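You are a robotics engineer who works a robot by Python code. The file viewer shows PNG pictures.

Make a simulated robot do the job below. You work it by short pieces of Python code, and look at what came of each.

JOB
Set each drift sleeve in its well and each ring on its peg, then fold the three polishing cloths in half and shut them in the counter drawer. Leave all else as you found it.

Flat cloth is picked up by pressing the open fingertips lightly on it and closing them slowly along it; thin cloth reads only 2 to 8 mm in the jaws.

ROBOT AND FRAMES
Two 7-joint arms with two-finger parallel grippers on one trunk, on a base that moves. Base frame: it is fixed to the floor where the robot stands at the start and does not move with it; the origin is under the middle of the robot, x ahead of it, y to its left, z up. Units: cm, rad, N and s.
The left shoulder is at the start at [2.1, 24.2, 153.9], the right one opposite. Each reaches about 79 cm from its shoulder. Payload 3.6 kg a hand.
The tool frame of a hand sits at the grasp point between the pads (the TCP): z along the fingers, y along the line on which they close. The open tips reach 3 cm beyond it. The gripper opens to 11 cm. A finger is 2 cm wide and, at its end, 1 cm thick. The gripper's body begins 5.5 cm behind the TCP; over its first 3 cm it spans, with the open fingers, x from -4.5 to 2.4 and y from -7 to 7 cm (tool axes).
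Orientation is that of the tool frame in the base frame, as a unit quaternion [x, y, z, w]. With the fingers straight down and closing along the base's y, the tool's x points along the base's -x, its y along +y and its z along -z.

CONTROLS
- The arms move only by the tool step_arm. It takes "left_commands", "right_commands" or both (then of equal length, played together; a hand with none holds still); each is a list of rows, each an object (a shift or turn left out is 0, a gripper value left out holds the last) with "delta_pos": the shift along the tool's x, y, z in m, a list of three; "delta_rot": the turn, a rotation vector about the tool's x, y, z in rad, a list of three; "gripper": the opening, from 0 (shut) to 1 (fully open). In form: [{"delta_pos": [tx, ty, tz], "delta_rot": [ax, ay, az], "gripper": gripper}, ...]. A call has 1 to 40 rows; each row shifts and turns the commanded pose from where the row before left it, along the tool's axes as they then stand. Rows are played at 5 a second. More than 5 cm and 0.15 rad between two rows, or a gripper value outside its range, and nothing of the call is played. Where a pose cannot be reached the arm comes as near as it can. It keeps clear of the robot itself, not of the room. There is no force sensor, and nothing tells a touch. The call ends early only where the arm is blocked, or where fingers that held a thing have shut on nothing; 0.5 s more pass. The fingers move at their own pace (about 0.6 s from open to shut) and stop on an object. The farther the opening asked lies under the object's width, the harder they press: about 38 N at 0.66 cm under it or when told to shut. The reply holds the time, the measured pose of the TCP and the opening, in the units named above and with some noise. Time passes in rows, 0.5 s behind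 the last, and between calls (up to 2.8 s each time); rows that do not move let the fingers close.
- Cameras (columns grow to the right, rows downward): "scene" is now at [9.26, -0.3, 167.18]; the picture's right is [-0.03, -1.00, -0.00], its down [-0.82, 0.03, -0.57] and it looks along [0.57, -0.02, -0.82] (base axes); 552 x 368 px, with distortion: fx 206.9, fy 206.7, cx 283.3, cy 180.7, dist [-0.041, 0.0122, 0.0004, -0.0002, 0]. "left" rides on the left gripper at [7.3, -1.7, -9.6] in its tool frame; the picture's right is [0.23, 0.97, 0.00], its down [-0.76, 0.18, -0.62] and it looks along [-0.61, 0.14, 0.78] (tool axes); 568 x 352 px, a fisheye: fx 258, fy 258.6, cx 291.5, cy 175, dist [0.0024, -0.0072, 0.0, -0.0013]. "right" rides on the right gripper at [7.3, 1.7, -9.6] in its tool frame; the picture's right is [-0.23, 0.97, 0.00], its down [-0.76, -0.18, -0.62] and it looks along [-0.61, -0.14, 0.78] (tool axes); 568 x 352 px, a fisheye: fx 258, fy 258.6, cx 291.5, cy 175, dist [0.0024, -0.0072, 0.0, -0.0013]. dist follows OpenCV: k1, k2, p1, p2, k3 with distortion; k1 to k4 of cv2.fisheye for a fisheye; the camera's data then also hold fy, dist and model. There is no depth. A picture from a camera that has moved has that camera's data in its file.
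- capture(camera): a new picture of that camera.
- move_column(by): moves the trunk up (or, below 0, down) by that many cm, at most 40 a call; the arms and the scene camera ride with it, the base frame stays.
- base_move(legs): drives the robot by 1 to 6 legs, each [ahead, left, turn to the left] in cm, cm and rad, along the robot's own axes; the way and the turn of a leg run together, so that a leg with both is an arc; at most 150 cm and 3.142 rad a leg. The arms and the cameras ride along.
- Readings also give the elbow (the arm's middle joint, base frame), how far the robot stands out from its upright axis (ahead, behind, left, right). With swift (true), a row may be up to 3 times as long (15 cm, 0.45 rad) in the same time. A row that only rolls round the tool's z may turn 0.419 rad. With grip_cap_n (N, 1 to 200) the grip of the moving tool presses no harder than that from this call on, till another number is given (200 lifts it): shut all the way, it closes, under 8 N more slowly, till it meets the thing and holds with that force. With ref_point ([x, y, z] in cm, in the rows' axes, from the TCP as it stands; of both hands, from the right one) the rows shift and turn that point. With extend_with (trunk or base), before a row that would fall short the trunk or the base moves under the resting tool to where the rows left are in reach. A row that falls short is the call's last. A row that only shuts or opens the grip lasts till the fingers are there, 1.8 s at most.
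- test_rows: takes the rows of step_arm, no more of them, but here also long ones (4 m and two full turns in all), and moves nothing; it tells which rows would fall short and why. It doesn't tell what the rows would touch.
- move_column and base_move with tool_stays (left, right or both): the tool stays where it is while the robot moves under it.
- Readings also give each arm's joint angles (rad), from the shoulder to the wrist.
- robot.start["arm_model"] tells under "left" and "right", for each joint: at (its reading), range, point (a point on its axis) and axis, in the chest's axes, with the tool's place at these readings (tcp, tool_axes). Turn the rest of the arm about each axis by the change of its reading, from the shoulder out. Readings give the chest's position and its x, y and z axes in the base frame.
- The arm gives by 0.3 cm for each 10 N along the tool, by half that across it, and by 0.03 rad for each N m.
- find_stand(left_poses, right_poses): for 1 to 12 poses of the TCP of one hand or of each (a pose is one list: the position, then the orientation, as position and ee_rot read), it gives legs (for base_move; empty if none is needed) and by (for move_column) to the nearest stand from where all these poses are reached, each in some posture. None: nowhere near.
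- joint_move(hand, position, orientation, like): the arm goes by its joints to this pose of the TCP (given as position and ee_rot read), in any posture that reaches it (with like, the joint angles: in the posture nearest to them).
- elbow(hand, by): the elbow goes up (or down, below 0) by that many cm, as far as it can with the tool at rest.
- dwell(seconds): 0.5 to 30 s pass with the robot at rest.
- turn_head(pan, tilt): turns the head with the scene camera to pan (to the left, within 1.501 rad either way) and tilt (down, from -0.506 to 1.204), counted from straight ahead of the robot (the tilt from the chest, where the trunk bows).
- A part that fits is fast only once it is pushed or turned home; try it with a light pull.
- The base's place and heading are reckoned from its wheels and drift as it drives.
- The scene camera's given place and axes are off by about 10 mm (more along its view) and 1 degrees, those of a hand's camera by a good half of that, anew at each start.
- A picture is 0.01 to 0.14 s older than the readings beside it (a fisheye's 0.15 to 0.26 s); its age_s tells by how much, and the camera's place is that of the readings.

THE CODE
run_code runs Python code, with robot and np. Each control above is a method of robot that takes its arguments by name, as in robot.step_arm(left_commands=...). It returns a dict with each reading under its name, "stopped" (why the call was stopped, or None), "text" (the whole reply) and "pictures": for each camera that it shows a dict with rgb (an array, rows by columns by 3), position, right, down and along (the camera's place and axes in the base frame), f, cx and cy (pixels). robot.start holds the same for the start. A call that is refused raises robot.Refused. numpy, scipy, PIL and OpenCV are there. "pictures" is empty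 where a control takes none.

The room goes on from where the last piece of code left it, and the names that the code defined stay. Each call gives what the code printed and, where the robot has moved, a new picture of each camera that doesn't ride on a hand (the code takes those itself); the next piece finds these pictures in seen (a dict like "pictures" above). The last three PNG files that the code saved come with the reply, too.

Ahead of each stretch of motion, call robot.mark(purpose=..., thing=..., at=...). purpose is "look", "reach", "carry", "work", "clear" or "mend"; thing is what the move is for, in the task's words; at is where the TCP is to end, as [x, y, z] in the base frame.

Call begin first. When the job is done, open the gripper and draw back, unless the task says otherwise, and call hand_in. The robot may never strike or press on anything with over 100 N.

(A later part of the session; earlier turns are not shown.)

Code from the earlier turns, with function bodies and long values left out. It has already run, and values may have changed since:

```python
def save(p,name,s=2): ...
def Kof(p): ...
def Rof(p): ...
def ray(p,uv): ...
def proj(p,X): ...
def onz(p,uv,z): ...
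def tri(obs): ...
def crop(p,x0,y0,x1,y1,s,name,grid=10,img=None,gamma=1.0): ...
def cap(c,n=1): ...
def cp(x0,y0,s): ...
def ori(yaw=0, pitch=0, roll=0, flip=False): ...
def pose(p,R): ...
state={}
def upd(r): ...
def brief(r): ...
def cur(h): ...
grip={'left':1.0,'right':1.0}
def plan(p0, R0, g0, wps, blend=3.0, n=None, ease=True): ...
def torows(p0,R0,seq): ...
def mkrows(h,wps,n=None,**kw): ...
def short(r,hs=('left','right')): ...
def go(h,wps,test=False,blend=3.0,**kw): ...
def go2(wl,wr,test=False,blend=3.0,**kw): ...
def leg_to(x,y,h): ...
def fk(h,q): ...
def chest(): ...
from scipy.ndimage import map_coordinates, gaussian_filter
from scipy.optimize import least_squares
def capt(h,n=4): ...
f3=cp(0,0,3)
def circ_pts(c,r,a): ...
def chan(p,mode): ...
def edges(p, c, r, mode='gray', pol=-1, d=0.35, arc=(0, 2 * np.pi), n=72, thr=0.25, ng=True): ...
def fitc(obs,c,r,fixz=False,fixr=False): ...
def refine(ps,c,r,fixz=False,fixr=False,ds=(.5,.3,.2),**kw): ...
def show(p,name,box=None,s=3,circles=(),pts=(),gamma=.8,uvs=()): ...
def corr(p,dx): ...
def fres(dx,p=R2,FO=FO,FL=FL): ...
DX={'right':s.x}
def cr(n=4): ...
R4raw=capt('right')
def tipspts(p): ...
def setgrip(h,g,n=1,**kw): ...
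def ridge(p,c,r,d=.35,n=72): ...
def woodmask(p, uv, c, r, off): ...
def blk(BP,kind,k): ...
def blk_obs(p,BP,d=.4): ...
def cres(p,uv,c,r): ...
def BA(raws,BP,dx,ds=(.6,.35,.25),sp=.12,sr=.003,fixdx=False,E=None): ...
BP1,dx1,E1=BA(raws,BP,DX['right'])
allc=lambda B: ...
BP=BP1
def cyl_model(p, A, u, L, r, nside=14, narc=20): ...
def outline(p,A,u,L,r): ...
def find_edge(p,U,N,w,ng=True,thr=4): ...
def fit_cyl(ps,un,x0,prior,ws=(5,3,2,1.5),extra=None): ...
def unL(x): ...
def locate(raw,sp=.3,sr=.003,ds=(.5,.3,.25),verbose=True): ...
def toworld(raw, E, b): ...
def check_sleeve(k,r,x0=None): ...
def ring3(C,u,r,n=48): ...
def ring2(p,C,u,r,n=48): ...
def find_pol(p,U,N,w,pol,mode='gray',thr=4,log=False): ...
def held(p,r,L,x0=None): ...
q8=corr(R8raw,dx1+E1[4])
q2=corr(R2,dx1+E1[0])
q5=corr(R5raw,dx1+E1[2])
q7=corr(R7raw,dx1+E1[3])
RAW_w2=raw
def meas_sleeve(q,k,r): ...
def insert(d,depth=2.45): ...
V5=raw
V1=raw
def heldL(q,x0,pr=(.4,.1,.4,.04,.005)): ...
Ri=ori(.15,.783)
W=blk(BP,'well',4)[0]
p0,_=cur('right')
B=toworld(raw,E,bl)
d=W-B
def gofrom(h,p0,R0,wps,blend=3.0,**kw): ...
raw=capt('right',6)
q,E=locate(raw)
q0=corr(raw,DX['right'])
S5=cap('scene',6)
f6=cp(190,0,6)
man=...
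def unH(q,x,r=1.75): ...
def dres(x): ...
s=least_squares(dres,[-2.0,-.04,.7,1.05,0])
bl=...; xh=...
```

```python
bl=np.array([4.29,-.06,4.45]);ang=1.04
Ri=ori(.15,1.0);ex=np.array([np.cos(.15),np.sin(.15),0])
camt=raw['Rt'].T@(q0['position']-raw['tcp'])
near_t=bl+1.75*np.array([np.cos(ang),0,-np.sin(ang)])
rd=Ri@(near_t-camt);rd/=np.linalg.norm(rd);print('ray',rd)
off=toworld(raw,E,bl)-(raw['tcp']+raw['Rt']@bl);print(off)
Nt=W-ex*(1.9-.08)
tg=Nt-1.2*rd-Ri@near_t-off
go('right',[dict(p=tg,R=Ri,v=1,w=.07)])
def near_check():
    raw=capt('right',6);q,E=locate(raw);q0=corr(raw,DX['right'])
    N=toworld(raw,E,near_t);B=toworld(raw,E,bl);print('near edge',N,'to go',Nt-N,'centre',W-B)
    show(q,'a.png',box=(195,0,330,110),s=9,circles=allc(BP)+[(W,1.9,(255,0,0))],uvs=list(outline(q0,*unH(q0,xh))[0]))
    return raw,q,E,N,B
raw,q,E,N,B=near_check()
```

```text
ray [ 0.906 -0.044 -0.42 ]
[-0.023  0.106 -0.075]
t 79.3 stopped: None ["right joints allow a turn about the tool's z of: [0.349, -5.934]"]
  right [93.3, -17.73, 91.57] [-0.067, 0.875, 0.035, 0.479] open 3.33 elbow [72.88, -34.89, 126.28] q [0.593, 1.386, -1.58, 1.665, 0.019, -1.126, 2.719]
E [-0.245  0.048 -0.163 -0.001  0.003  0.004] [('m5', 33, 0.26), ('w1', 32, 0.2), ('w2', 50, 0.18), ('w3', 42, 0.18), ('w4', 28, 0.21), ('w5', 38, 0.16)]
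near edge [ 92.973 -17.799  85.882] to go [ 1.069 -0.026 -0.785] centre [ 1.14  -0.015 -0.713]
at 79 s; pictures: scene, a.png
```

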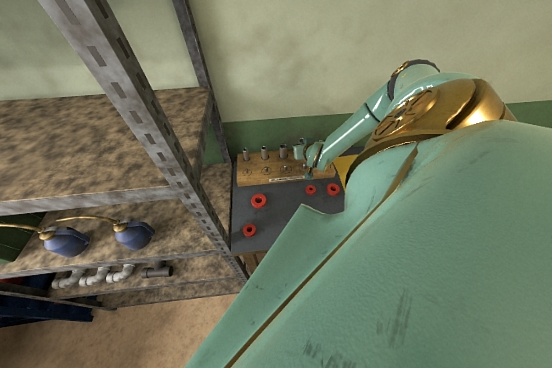

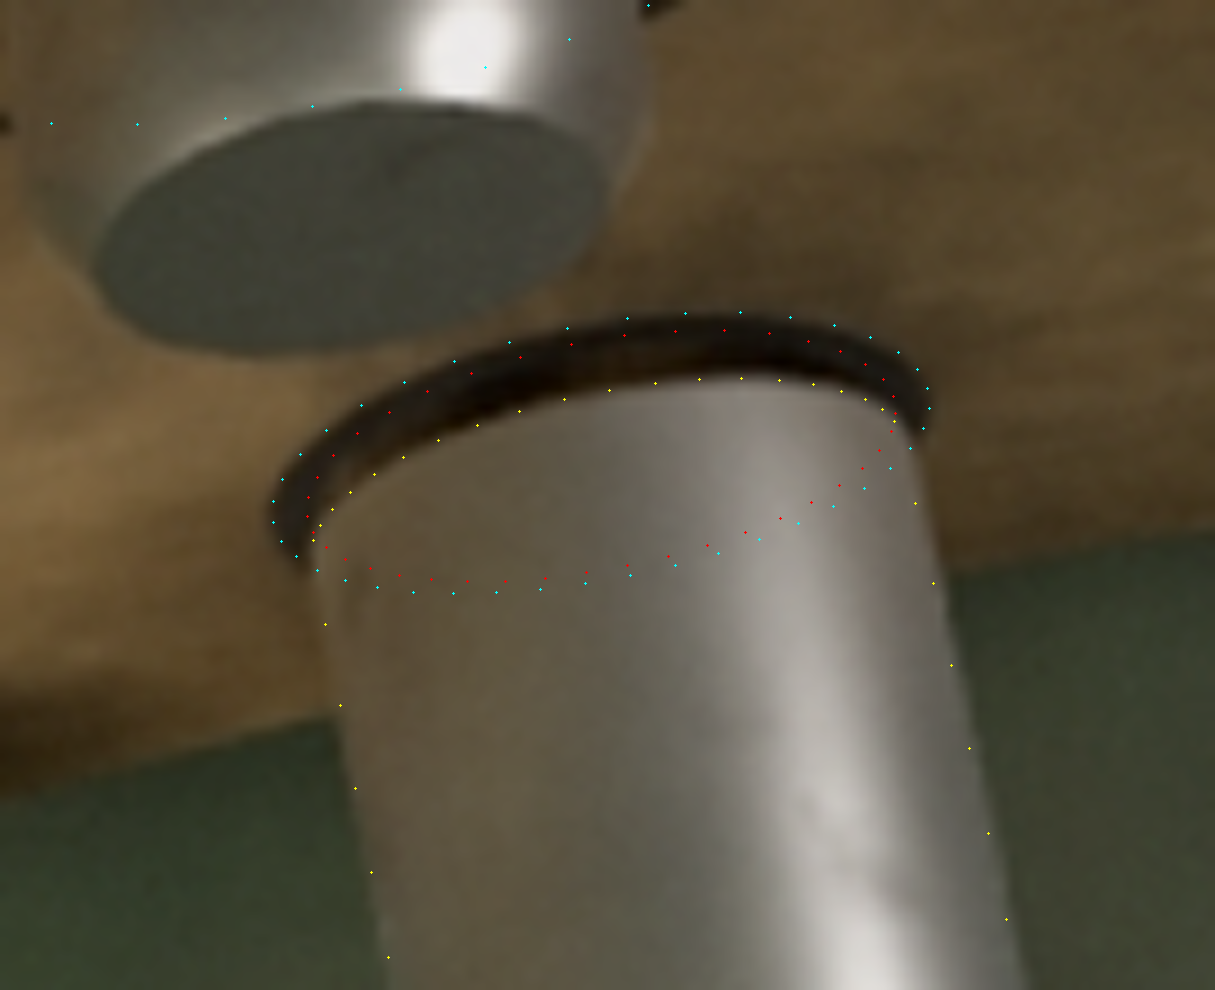

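```python
p0,_=cur('right')
go('right',[dict(p=p0+(Nt-N)+.2*rd,v=.4)])
print('aim',p0+(Nt-N)+.2*rd)
raw,q,E,N,B=near_check()
```

```text
t 80.6 stopped: None ["right joints allow a turn about the tool's z of: [0.349, -5.934]"]
  right [94.44, -17.73, 90.89] [-0.066, 0.875, 0.035, 0.478] open 3.33 elbow [72.98, -34.49, 125.7] q [0.597, 1.36, -1.574, 1.595, 0.002, -1.07, 2.707]
aim [ 94.55  -17.764  90.701]
E [-0.018  0.143 -0.053  0.    -0.005  0.005] [('m5', 28, 0.84), ('w1', 27, 0.16), ('w2', 51, 0.16), ('w3', 40, 0.19), ('w4', 26, 0.15), ('w5', 38, 0.2)]
near edge [ 94.095 -17.721  85.035] to go [-0.053 -0.103  0.063] centre [ 0.016 -0.087  0.125]
at 81 s; pictures: scene, a.png
```

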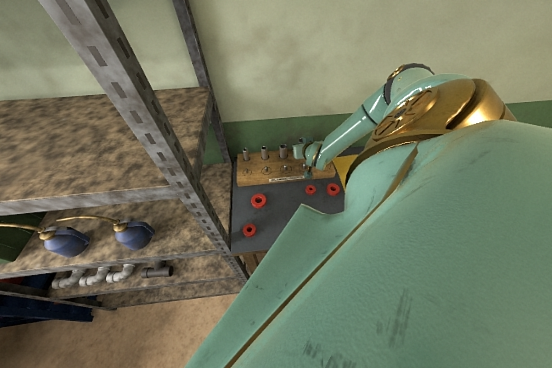

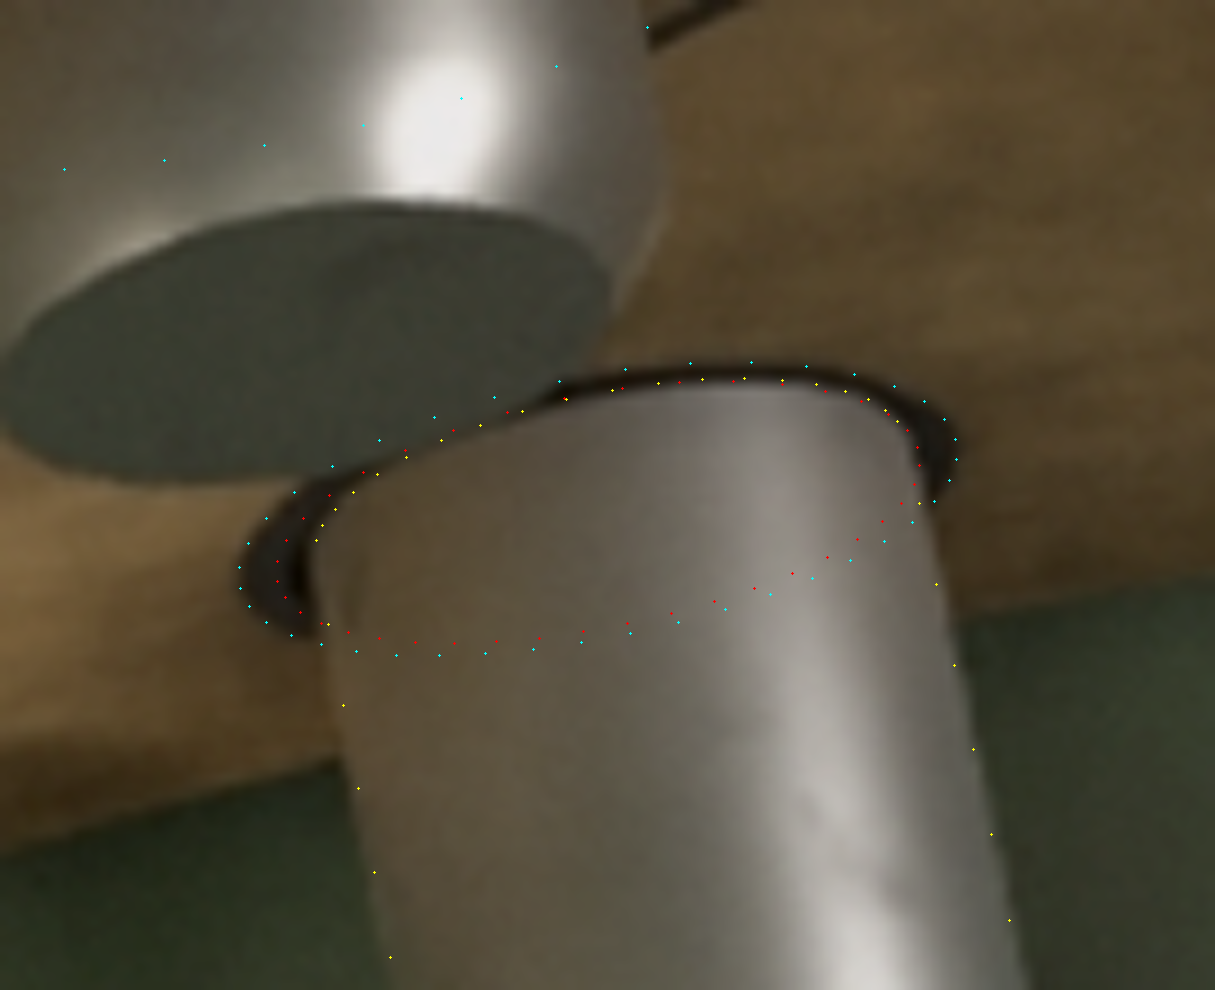

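```python
cmd=p0+np.array([1.069,-.026,-.785])+.2*rd
gofrom('right',cmd,Ri,[dict(p=cmd+[0,-.12,0],t=1,b=0),dict(p=cmd+[0,-.12,-.3],v=.3)]);cmd=cmd+[0,-.12,-.3];print('aim',cmd)
raw,q,E,N,B=near_check()
```

```text
t 81.4 stopped: None ["right joints allow a turn about the tool's z of: [0.349, -5.934]"]
  right [94.52, -17.83, 90.44] [-0.067, 0.875, 0.035, 0.478] open 3.33 elbow [72.99, -34.3, 125.39] q [0.59, 1.349, -1.574, 1.58, -0.009, -1.068, 2.716]
aim [ 94.55  -17.885  90.401]
E [-0.09   0.111 -0.093  0.002 -0.008  0.005] [('m4', 13, 0.49), ('m5', 29, 0.43), ('w1', 22, 0.27), ('w2', 51, 0.16), ('w3', 37, 0.25), ('w4', 17, 0.23), ('w5', 38, 0.26)]
near edge [ 94.2   -17.875  84.701] to go [-0.158  0.051  0.397] centre [-0.089  0.067  0.454]
at 81 s; pictures: scene, a.png
```

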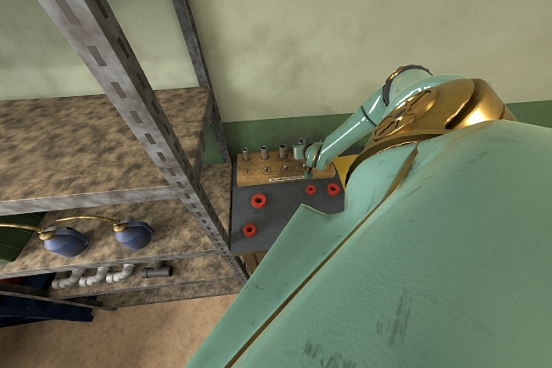

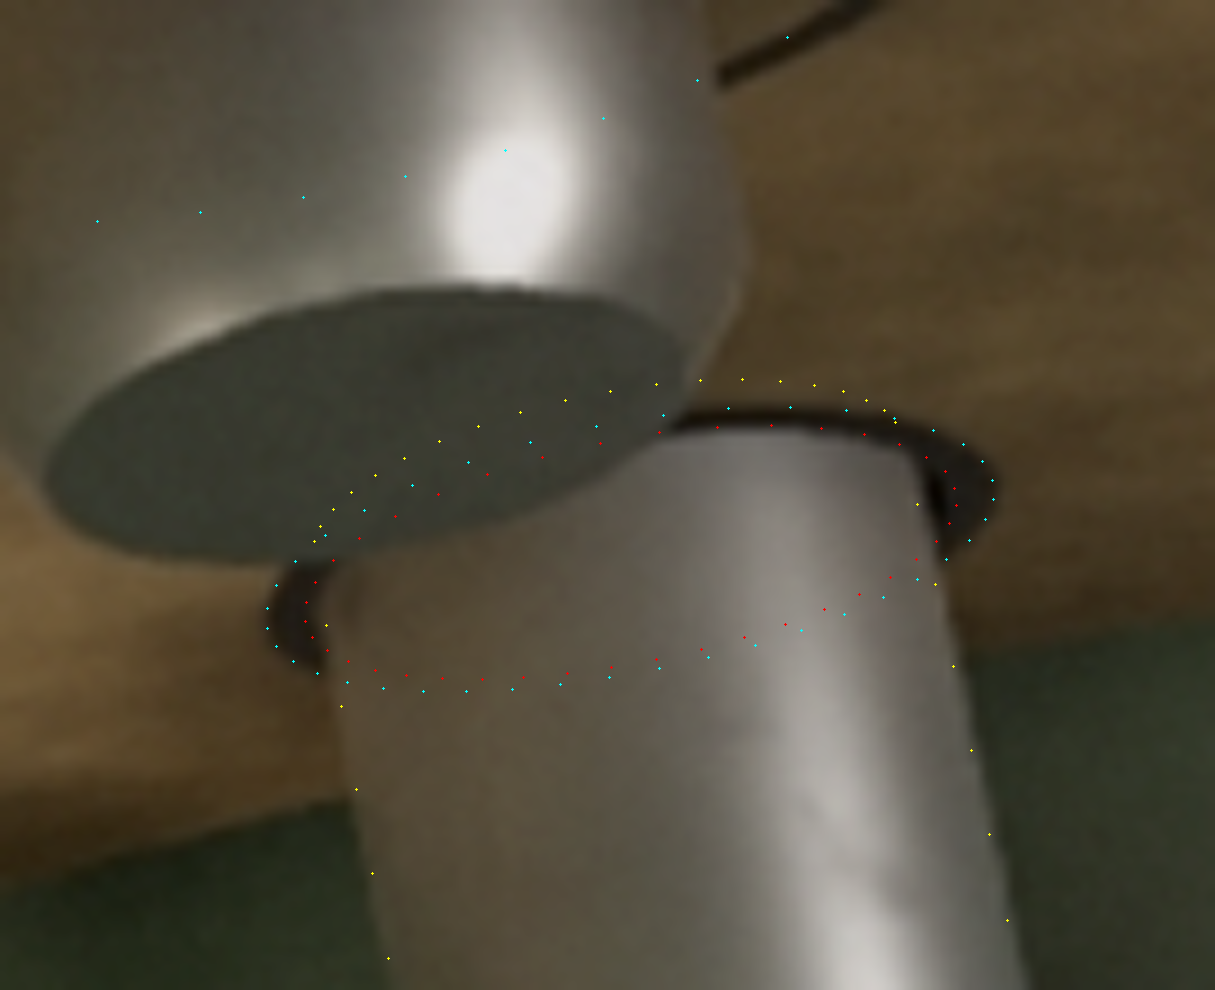

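```python
robot.mark(purpose='carry',thing='drift sleeve (3.5 cm) into its well',at=[94.4,-17.85,88.7])
gofrom('right',cmd,Ri,[dict(p=cmd+[-.08,.04,-1.7],v=.55)]);cmd=cmd+[-.08,.04,-1.7];print('aim',cmd)
raw=capt('right');q,E=locate(raw);print(W-toworld(raw,E,bl))
show(q,'a.png',s=2,circles=allc(BP)+[(blk(BP,'well',k)[0]+[0,0,5.2],.75+.25*k,(255,255,0)) for k in range(1,6)])
```

```text
t 82.7 stopped: None ["right joints allow a turn about the tool's z of: [0.349, -6.109]"]
  right [94.45, -17.84, 88.86] [-0.067, 0.874, 0.034, 0.481] open 3.33 elbow [72.89, -33.61, 124.11] q [0.567, 1.304, -1.574, 1.52, -0.037, -1.066, 2.749]
aim [ 94.47  -17.845  88.701]
E [ 0.027  0.169 -0.008 -0.    -0.01   0.004] [('m3', 20, 0.11), ('m4', 33, 0.33), ('m5', 31, 0.24), ('w1', 22, 0.17), ('w2', 20, 0.21), ('w3', 46, 0.41), ('w5', 40, 0.32)]
[-0.069 -0.004  2.142]
at 83 s; pictures: scene, a.png
```

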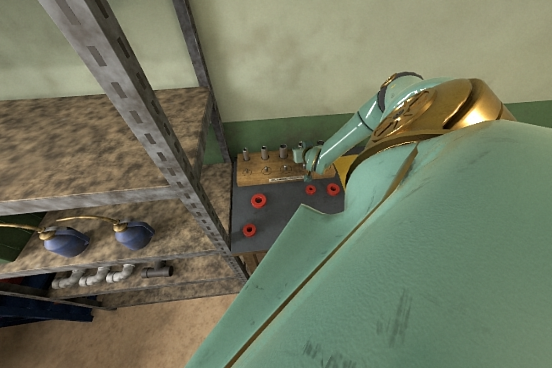

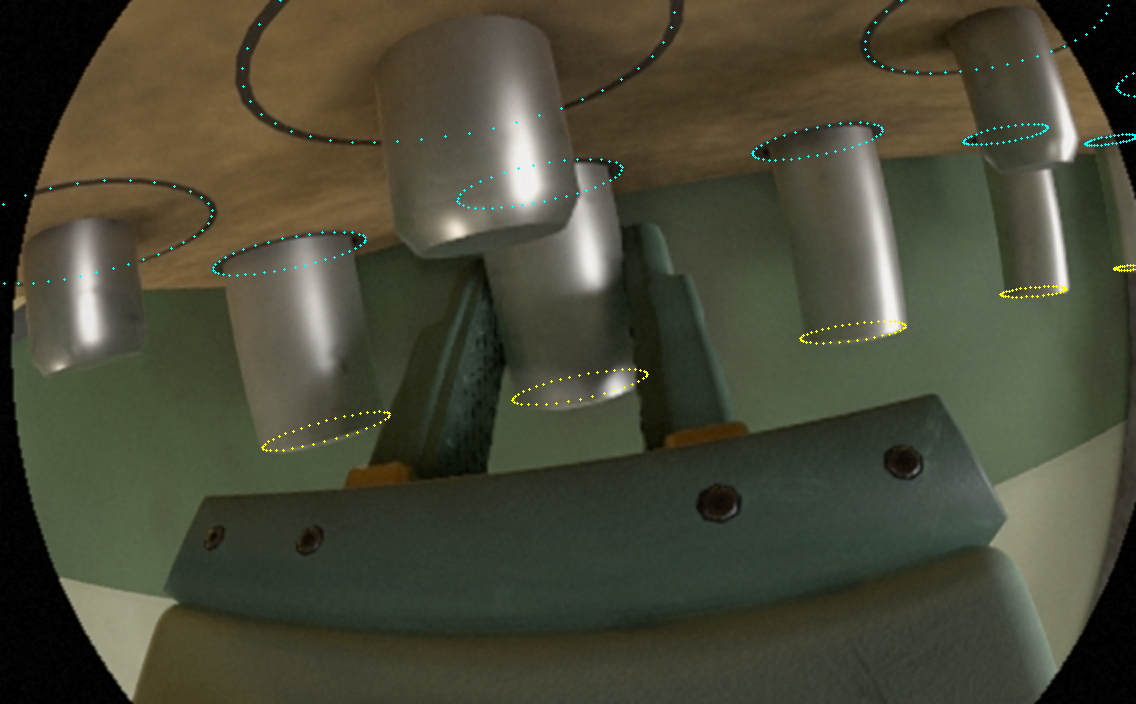

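```python
def ring_outline(p,C,u,H,r):
    # C top centre, u axis pointing down
    U,N=outline(p,C,u,H,r);return U[28:],N[28:]
def fit_ring(ps,un,x0,prior,ws=(5,3,2,1.5),hole=True):
    x=np.array(x0,float);x0=x.copy()
    for w in ws:
        ob=[]
        for p in ps:
            C,u,H,r,ri=un(x);U,N=ring_outline(p,C,u,H,r);E,ok=find_pol(p,U,N,w,-1,mode='red',thr=10)
            A=p['rgb'].astype(float);gr=gaussian_filter(((A[...,1]-A[...,0]>8)&(A[...,1]-A[...,2]>3)).astype(float),1.5)
            f=lambda E:(map_coordinates(gr,[E[:,1],E[:,0]],order=1,mode='nearest')<.05)&(E[:,0]>2)&(E[:,1]>2)
            ok&=f(E)
            U2,N2=ring2(p,C,u,ri,32);E2,ok2=find_pol(p,U2,N2,min(w,3),1,mode='R',thr=6);ok2&=f(E2)&hole
            ob.append((E,ok,E2,ok2))
        def raw(x):
            o=[];C,u,H,r,ri=un(x)
            for p,(E,ok,E2,ok2) in zip(ps,ob):
                U,N=ring_outline(p,C,u,H,r);U2,N2=ring2(p,C,u,ri,32)
                o+=[((E-U)*N).sum(1)[ok],((E2-U2)*N2).sum(1)[ok2]]
            return np.concatenate(o)
        def res(x):
            o=raw(x);return np.r_[np.sign(o)*np.sqrt(np.log1p((o/.5)**2)),(x-x0)/prior]
        x=least_squares(res,x).x
    return x,float(np.median(np.abs(raw(x)))),len(raw(x))
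dn=np.array([0,0,-1.])
unR=lambda x:(np.array(x[:3]),dn,x[3],x[4],x[5])
q4=corr(R4raw,dx1+E1[1]);qV5=corr(V5,dx1);qV1=corr(V1,dx1)
rings={}
for k,c,ps in[(1,(63.5,-20.8),[q2,qV5]),(2,(79,-19.2),[q2,q4,q5,q7,q8]),(3,(63.6,3.0),[q2,qV5,qV1]),(4,(78.6,-27.9),[q2,q8,q5]),(5,(75.3,.8),[q4,q5,qV5])]:
    x,e,n=fit_ring(ps,unR,[*c,83.45,1.6,1.3+.3*k,.3+.16*k],np.array([1,1,.5,.4,.3,.3]),ws=(7,5,3,2,1.5));rings[k]=x;print(k,x,round(e,2),n)
show(q8,'a.png',box=(90,0,260,170),s=6,uvs=[u for k in(2,4) for u in np.r_[ring_outline(q8,*unR(rings[k])[:4])[0],ring2(q8,rings[k][:3],dn,rings[k][5])[0]]])
qq,_=locate(RAW_w2,verbose=False)
for k in(3,4):
    c=blk(BP,'mark',k)[0]
    x,e,Es=fit_cyl([qq,q8,q2] if k==4 else [qq],lambda x:(c+[0,0,x[0]],dn,x[0],x[1]),np.array([2.1,.2+.15*k]),np.array([.5,.3]));print('peg',k,x,e)
print('post',onz(qV5,[f3(1514,100),f3(1511,195)],81.8))
```

```text
1 [ 63.582 -20.78   82.972   1.233   1.523   0.465] 0.12 85
2 [ 79.098 -19.299  83.208   1.284   1.793   0.671] 0.13 358
3 [63.24   2.61  83.82   1.194  2.009  0.843] 0.23 160
4 [ 78.749 -27.789  83.189   1.271   2.397   1.068] 0.13 176
5 [75.304  0.235 83.286  1.289  2.678  1.255] 0.12 156
peg 3 [2.225 0.593] 0.3908582864843243
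peg 4 [2.009 0.999] 0.24763281511923368
post [[58.538  9.045 81.8  ]
 [62.078  9.404 81.8  ]]
at 83 s; pictures: a.png
```

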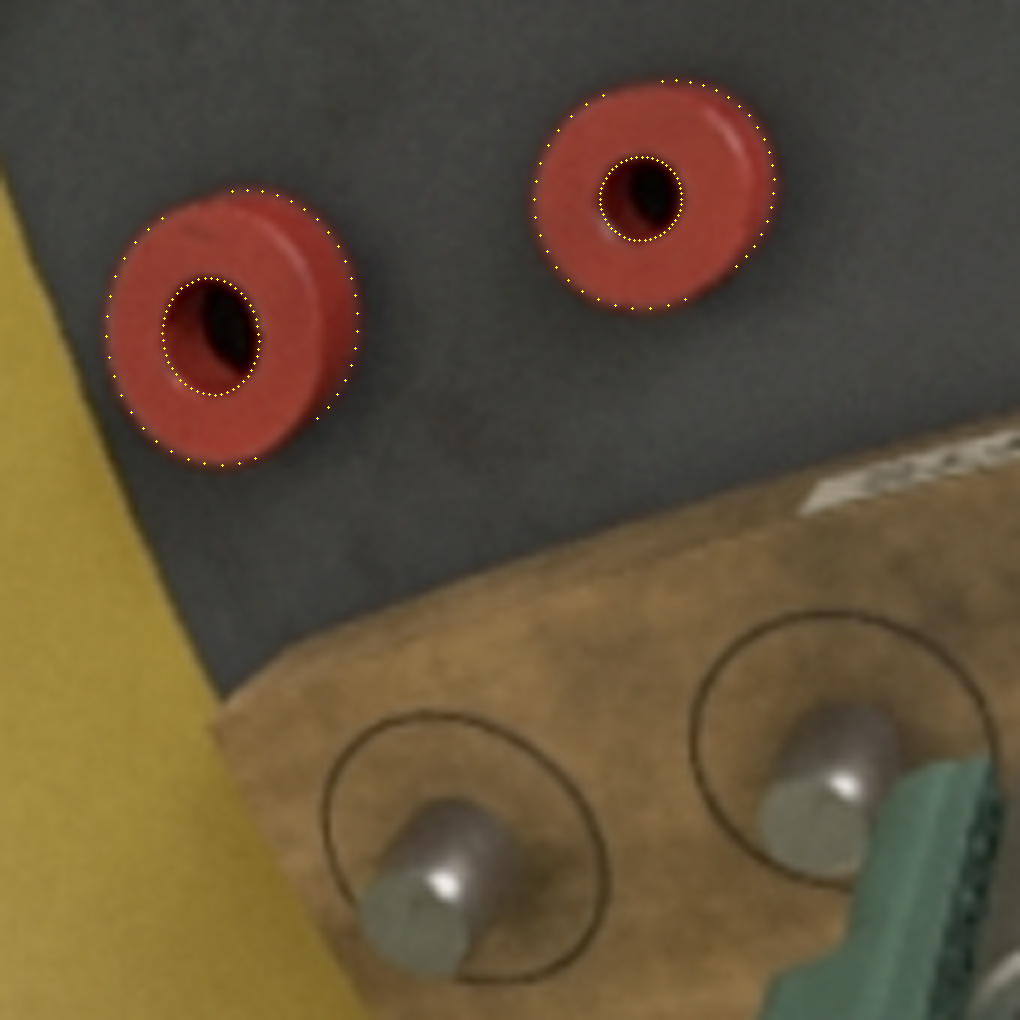

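```python
RO={k:1.2+.3*k for k in range(1,6)};RI={k:.27+.2*k for k in range(1,6)};HR=1.3
rings[3][:2]=[63.6,2.9]
robot.mark(purpose='clear',thing='drift sleeve (3.5 cm)',at=[91.5,-18.2,94.5])
setgrip('right',5.4/11)
def meas_ring(k,img='b.png'):
    raw=capt('right');q=corr(raw,DX['right'])
    x,e,n=fit_ring([q],unR,[*rings[k][:2],83.2,HR,RO[k],RI[k]],np.array([1,1,.2,.05,.005,.03]),ws=(9,5,3,2,1.5));print('ring',k,x,round(e,2),n)
    show(q,img,s=2,uvs=np.r_[ring_outline(q,*unR(x)[:4])[0],ring2(q,x[:3],dn,x[5])[0]],pts=tipspts(q));return x,raw
robot.mark(purpose='reach',thing='ring (4.8 cm)',at=[*rings[4][:2],85.05])
p0,_=cur('right');Rr=ori(.9)
go('right',[dict(p=p0+[-2.5,-.4,5.8],v=2.5,b=3),dict(p=[83,-24,94],R=ori(.6,.35),b=4),dict(p=[*rings[4][:2],89],R=Rr,g=6.6/11)])
x4,raw=meas_ring(4)
```

```text
t 83.3 stopped: None ["right joints allow a turn about the tool's z of: [0.349, -6.109]"]
  right [94.49, -17.83, 88.72] [-0.066, 0.876, 0.034, 0.477] open 5.41 elbow [72.89, -33.59, 123.99] q [0.569, 1.304, -1.574, 1.517, -0.033, -1.056, 2.744]
t 86.5 stopped: None ["right joints allow a turn about the tool's z of: [2.443, -3.491]"]
  right [78.7, -27.77, 88.97] [-0.437, 0.9, 0.0, 0.001] open 6.43 elbow [72.23, -37.8, 134.39] q [-0.093, 1.679, -1.002, 1.789, 1.482, -0.503, 0.464]
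ring 4 [ 78.804 -27.804  83.144   1.287   2.4     1.082] 0.12 72
at 87 s; pictures: scene, b.png
```

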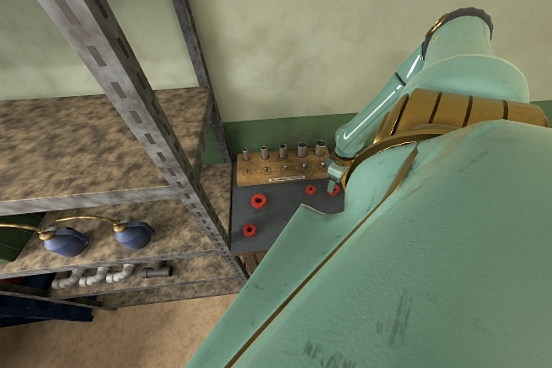

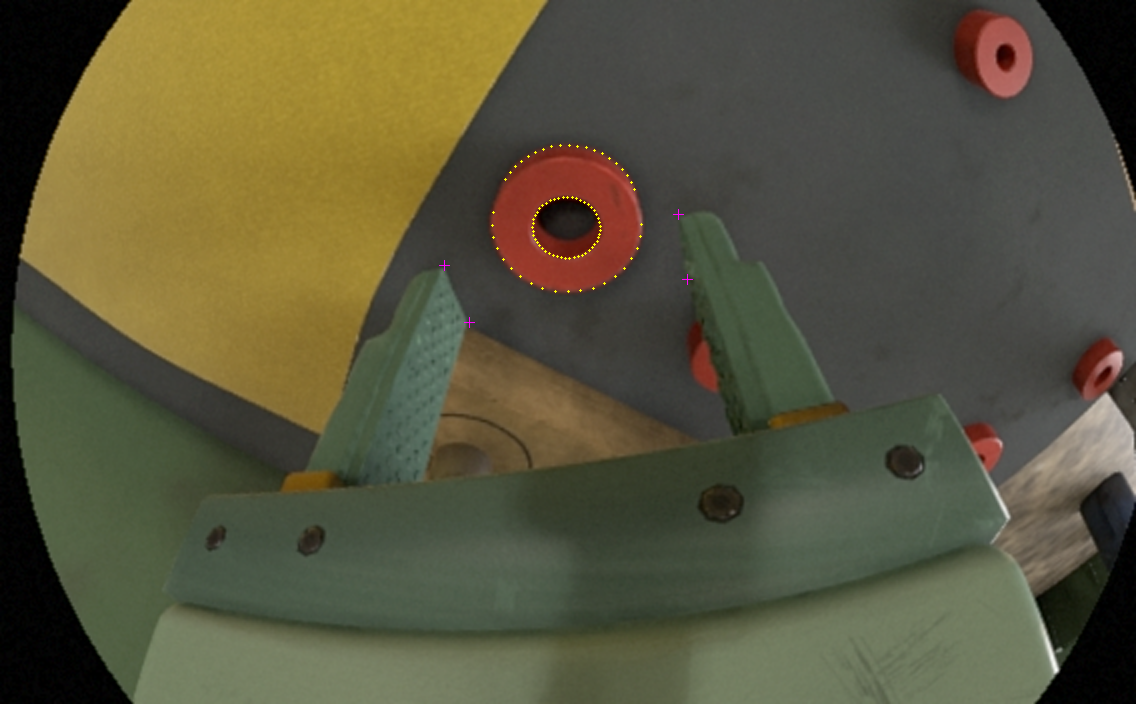

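```python
ZP=BP[2]+2.2
def pick_ring(k,x,R):
    go('right',[dict(p=[x[0],x[1],x[2]+1.9+1.0],R=R,v=2),dict(p=[x[0],x[1],x[2]+1.9],v=.8)])
    setgrip('right',0,grip_cap_n=20)
    assert abs(state['right_opening']-2*RO[k])<.4
def check_ring(k,x0=None):
    raw=capt('right');q,E=locate(raw);q0=corr(raw,DX['right'])
    def un(x):
        u=np.array([x[3],x[4],1.]);u/=np.linalg.norm(u);return raw['tcp']+raw['Rt']@x[:3],raw['Rt']@u,HR,RO[k],x[5]
    x0=np.array([0,-.04,1.9,0,0,RI[k]]) if x0 is None else x0
    x,e,n=fit_ring([q0],un,x0,np.array([.4,.1,.1,.02,.01,.03]))
    b=x[:3]+np.array([x[3],x[4],1])*(HR+.05);B=toworld(raw,E,b);P=blk(BP,'mark',k)[0]+[0,0,2.2]
    print('held',x,round(e,2),n,'bottom',B,'to peg top',P-B)
    show(q,'a.png',box=(170,20,420,230),s=5,circles=allc(BP)+[(P,RI[k]-.3,(255,255,255))],uvs=np.r_[ring_outline(q0,*un(x)[:4])[0],ring2(q0,*un(x)[:2],x[5])[0]])
    return raw,P-B,x
def carry_ring(k,R,off=(.1,-.1,-.1)):
    P=blk(BP,'mark',k)[0]+[0,0,2.2];tg=P+off+np.array([0,0,3.25+.8]);p0,_=cur('right')
    robot.mark(purpose='carry',thing='ring (%.1f cm) to its peg'%(2*RO[k]),at=[float(P[0]),float(P[1]),88.4])
    d=tg-p0;d[2]=0;L=np.linalg.norm(d);d/=L
    go('right',[dict(p=[*(p0+d*min(2.0,.15*L))[:2],92],v=3.5,b=4),dict(p=[*(tg-d*2)[:2],92.3],R=R,b=2),dict(p=tg,v=1.5)])
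pick_ring(4,x4,Rr)
carry_ring(4,Rr)
raw,d,xr=check_ring(4)
```

```text
t 87.6 stopped: None ["right joints allow a turn about the tool's z of: [2.443, -3.316]"]
  right [78.78, -27.84, 85.1] [-0.432, 0.902, 0.0, 0.001] open 6.43 elbow [71.79, -38.2, 130.19] q [-0.089, 1.546, -0.99, 1.667, 1.45, -0.532, 0.449]
t 88.8 stopped: None ["right joints allow a turn about the tool's z of: [2.443, -3.316]"]
  right [78.8, -27.81, 85.09] [-0.432, 0.902, -0.001, 0.0] open 4.64 elbow [71.79, -38.2, 130.19] q [-0.087, 1.545, -0.99, 1.667, 1.449, -0.536, 0.45]
t 90.6 stopped: None ["right joints allow a turn about the tool's z of: [2.618, -3.316]"]
  right [88.52, -18.09, 91.2] [-0.436, 0.9, 0.002, 0.001] open 4.64 elbow [72.3, -36.01, 126.3] q [0.178, 1.382, -0.702, 1.461, 1.74, -1.159, 0.365]
E [ 0.295  0.212 -0.09  -0.006 -0.002  0.002] [('m2', 41, 0.1), ('m3', 28, 0.14), ('m4', 39, 0.01), ('m5', 72, 0.2), ('w3', 39, 0.12), ('w5', 40, 0.07)]
held [-0.183 -0.089  1.92  -0.019 -0.001  1.091] 0.17 62 bottom [ 88.338 -18.013  88.022] to peg top [ 0.043  0.005 -0.724]
at 91 s; pictures: scene, a.png
```

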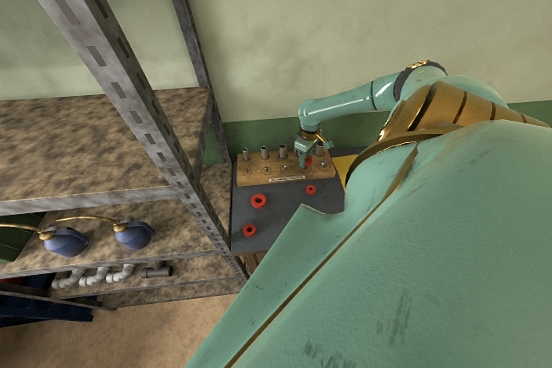

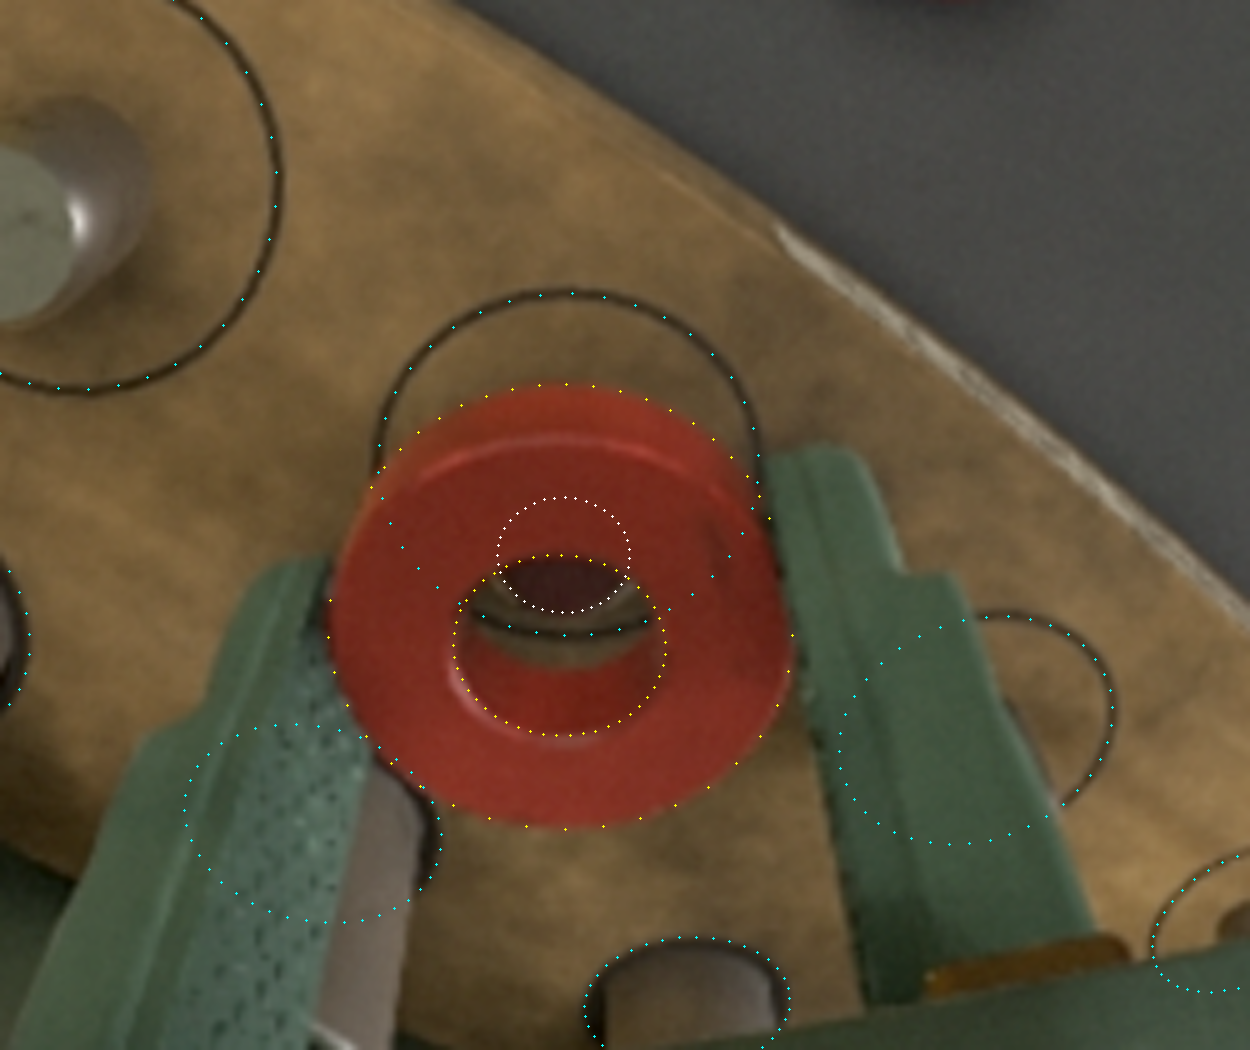

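```python
def seat_ring(d):
    p0,Rc=cur('right');a=p0+d+[0,0,-.65]
    go('right',[dict(p=p0+d+[0,0,.3],v=.45,b=0),dict(p=a,v=.45)])
    lag=state['right_position'][2]-a[2];print('lag',round(lag,2))
    if lag>.25: return False
    b=p0+d+[0,0,-2.22]
    gofrom('right',a,Rc,[dict(p=b,v=.7)]);print('aim',b);return True
ok=seat_ring(d)
raw,d,xr=check_ring(4,xr)
```

```text
t 91.9 stopped: None ["right joints allow a turn about the tool's z of: [2.618, -3.316]"]
  right [88.5, -18.09, 89.84] [-0.435, 0.9, 0.002, 0.001] open 4.64 elbow [72.21, -35.71, 125.2] q [0.182, 1.344, -0.707, 1.424, 1.716, -1.152, 0.351]
lag 0.01
t 92.9 stopped: None ["right joints allow a turn about the tool's z of: [2.618, -3.316]"]
  right [88.58, -18.06, 88.3] [-0.436, 0.9, 0.002, 0.001] open 4.64 elbow [71.99, -35.2, 123.79] q [0.19, 1.299, -0.71, 1.375, 1.691, -1.145, 0.328]
aim [ 88.563 -18.085  88.256]
E [ 0.22   0.209 -0.157 -0.006 -0.002  0.002] [('m3', 28, 0.18), ('m4', 25, 0.02), ('m5', 72, 0.21), ('w4', 19, 0.17), ('w5', 40, 0.14)]
held [-0.197 -0.069  1.818  0.015  0.002  1.168] 0.21 65 bottom [ 88.407 -17.938  85.291] to peg top [-0.026 -0.07   2.007]
at 93 s; pictures: scene, a.png
```

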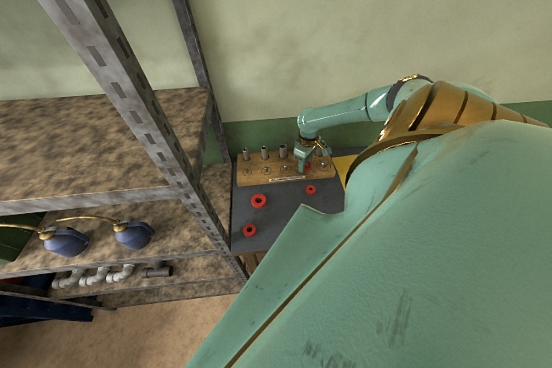

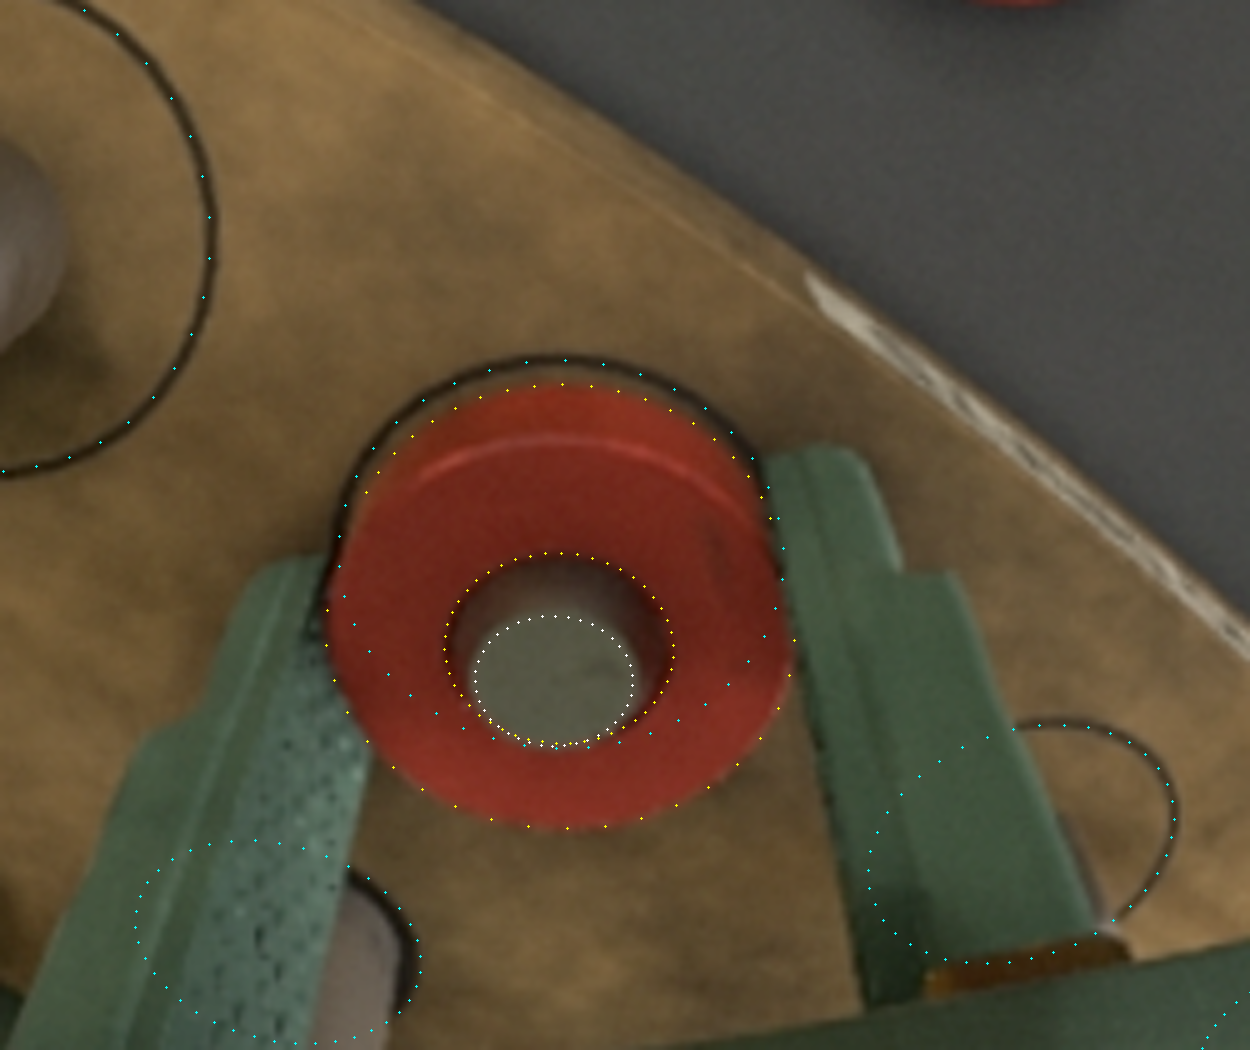

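```python
def next_ring(kprev,k,R,via=None):
    p0,_=cur('right')
    robot.mark(purpose='clear',thing='ring (%.1f cm)'%(2*RO[kprev]),at=[float(p0[0]),float(p0[1]),92])
    setgrip('right',(2*RO[kprev]+1.0)/11)
    robot.mark(purpose='reach',thing='ring (%.1f cm)'%(2*RO[k]),at=[float(rings[k][0]),float(rings[k][1]),85.05])
    p0,_=cur('right');tg=np.array([*rings[k][:2],89]);d=tg-p0;d[2]=0;L=np.linalg.norm(d);d/=L
    go('right',[dict(p=[p0[0],p0[1],92.2],v=2.5,b=1.8),dict(p=[*(p0+d*max(7,L-6))[:2],91.8],b=3,R=R,g=(2*RO[k]+1.8)/11),dict(p=tg,v=3)])
    return meas_ring(k)
Rr=ori(.5)
x2_,raw=next_ring(4,2,Rr)
assert np.linalg.norm(x2_[:2]-rings[2][:2])<.7 and abs(x2_[2]-83.15)<.3
pick_ring(2,x2_,Rr)
carry_ring(2,Rr,off=(.15,-.08,-.15))
raw,d,xr=check_ring(2)
```

```text
t 93.5 stopped: None ["right joints allow a turn about the tool's z of: [2.618, -3.316]"]
  right [88.58, -18.14, 88.28] [-0.436, 0.9, 0.003, 0.002] open 5.82 elbow [71.92, -35.31, 123.77] q [0.188, 1.299, -0.71, 1.374, 1.691, -1.143, 0.325]
t 95.7 stopped: None ["right joints allow a turn about the tool's z of: [1.92, -4.014]"]
  right [79.03, -19.25, 88.99] [-0.249, 0.969, -0.001, 0.0] open 5.54 elbow [72.0, -37.61, 129.4] q [0.007, 1.503, -0.815, 1.805, 1.457, -0.902, 1.086]
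ring 2 [ 79.312 -19.265  83.144   1.274   1.8     0.68 ] 0.12 72
t 96.9 stopped: None ["right joints allow a turn about the tool's z of: [1.92, -4.014]"]
  right [79.33, -19.23, 85.09] [-0.248, 0.969, 0.0, -0.001] open 5.54 elbow [71.41, -37.11, 125.41] q [0.019, 1.374, -0.82, 1.672, 1.419, -0.909, 1.026]
t 98.1 stopped: None ["right joints allow a turn about the tool's z of: [1.92, -4.014]"]
  right [79.35, -19.26, 85.07] [-0.248, 0.969, -0.001, -0.001] open 3.49 elbow [71.41, -37.11, 125.41] q [0.021, 1.374, -0.82, 1.67, 1.421, -0.911, 1.025]
t 100.4 stopped: None ["right joints allow a turn about the tool's z of: [1.92, -4.014]"]
  right [87.6, -3.0, 91.22] [-0.245, 0.969, -0.002, -0.001] open 3.49 elbow [72.72, -26.41, 118.29] q [0.562, 0.986, -0.737, 1.325, 1.58, -1.595, 1.079]
E [ 0.186  0.158 -0.166 -0.003  0.003 -0.002] [('m1', 65, 0.13), ('m2', 43, 0.02), ('m3', 68, 0.17), ('m4', 37, 0.29), ('m5', 45, 0.09), ('w2', 32, 0.13), ('w3', 35, 0.15), ('w4', 35, 0.1), ('w5', 35, 0.09)]
held [-0.011 -0.032  1.998 -0.016 -0.007  0.714] 0.24 43 bottom [87.359 -2.952 88.015] to peg top [ 0.098  0.058 -0.717]
at 100 s; pictures: scene, b.png, a.png
```

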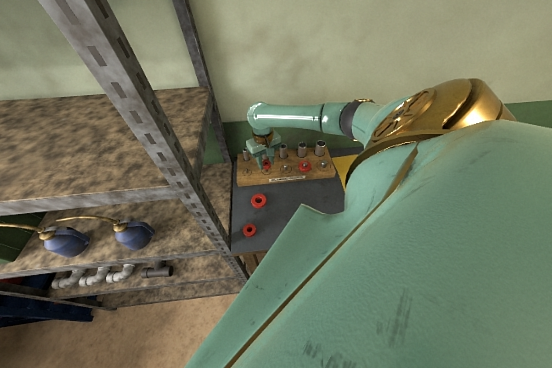

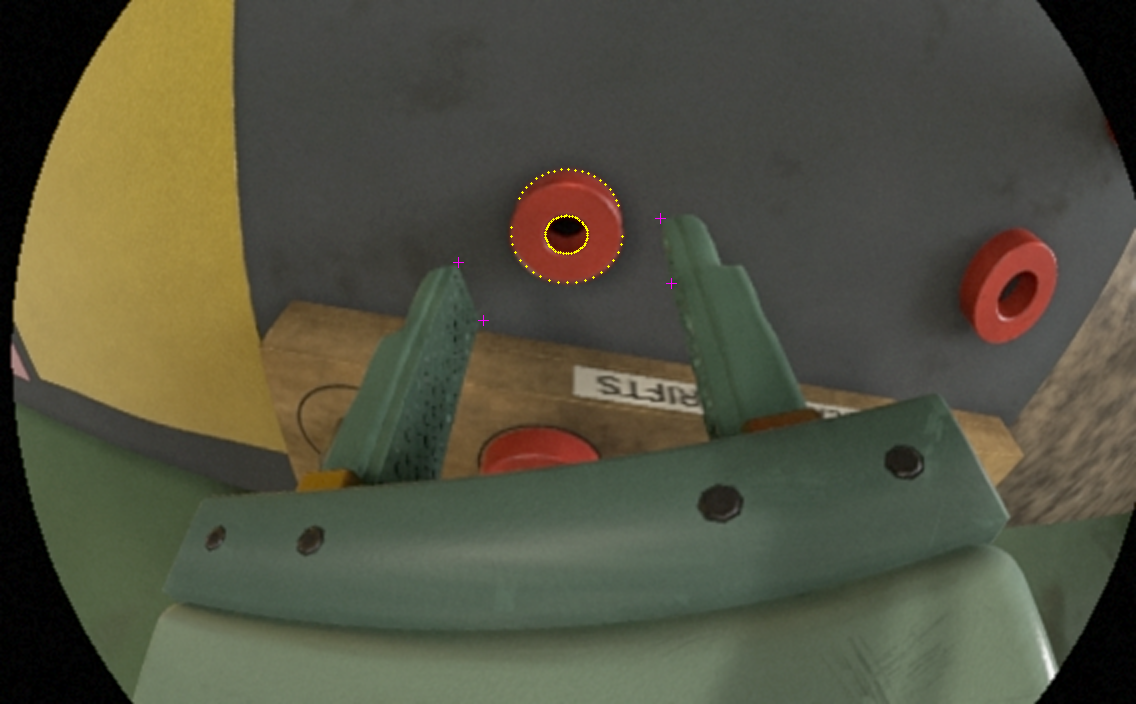

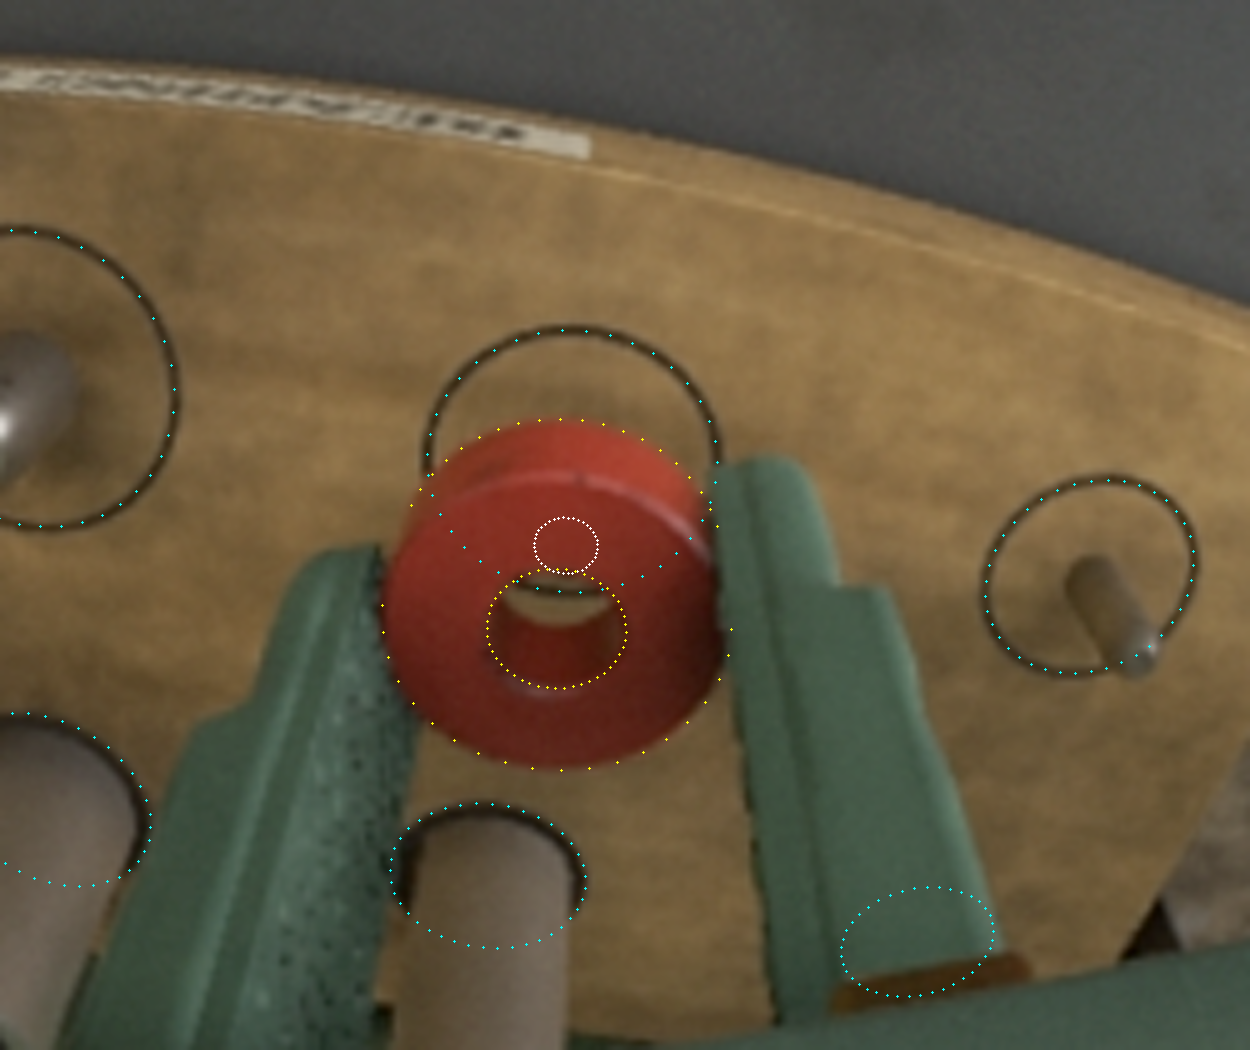

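```python
ok=seat_ring(d+[.03,.02,-.05])
raw,d,xr=check_ring(2,xr)
```

```text
t 101.6 stopped: None ["right joints allow a turn about the tool's z of: [1.92, -4.014]"]
  right [87.83, -2.89, 89.8] [-0.245, 0.969, -0.002, -0.001] open 3.49 elbow [72.4, -25.7, 117.6] q [0.564, 0.953, -0.74, 1.267, 1.55, -1.564, 1.038]
lag -0.0
t 102.8 stopped: None ["right joints allow a turn about the tool's z of: [1.92, -4.014]"]
  right [87.73, -2.95, 88.21] [-0.245, 0.969, -0.001, -0.001] open 3.49 elbow [72.09, -25.19, 116.9] q [0.553, 0.925, -0.744, 1.222, 1.52, -1.525, 1.004]
aim [87.728 -2.922 88.233]
E [ 0.226  0.149 -0.229 -0.003  0.002 -0.002] [('m1', 65, 0.01), ('m2', 27, 0.02), ('m3', 62, 0.19), ('m4', 35, 0.25), ('m5', 32, 0.15), ('w2', 32, 0.16), ('w3', 36, 0.16), ('w4', 36, 0.09), ('w5', 35, 0.07)]
held [-0.007 -0.041  1.875  0.004 -0.005  0.745] 0.13 40 bottom [87.441 -2.937 85.196] to peg top [0.017 0.042 2.102]
at 103 s; pictures: scene, a.png
```

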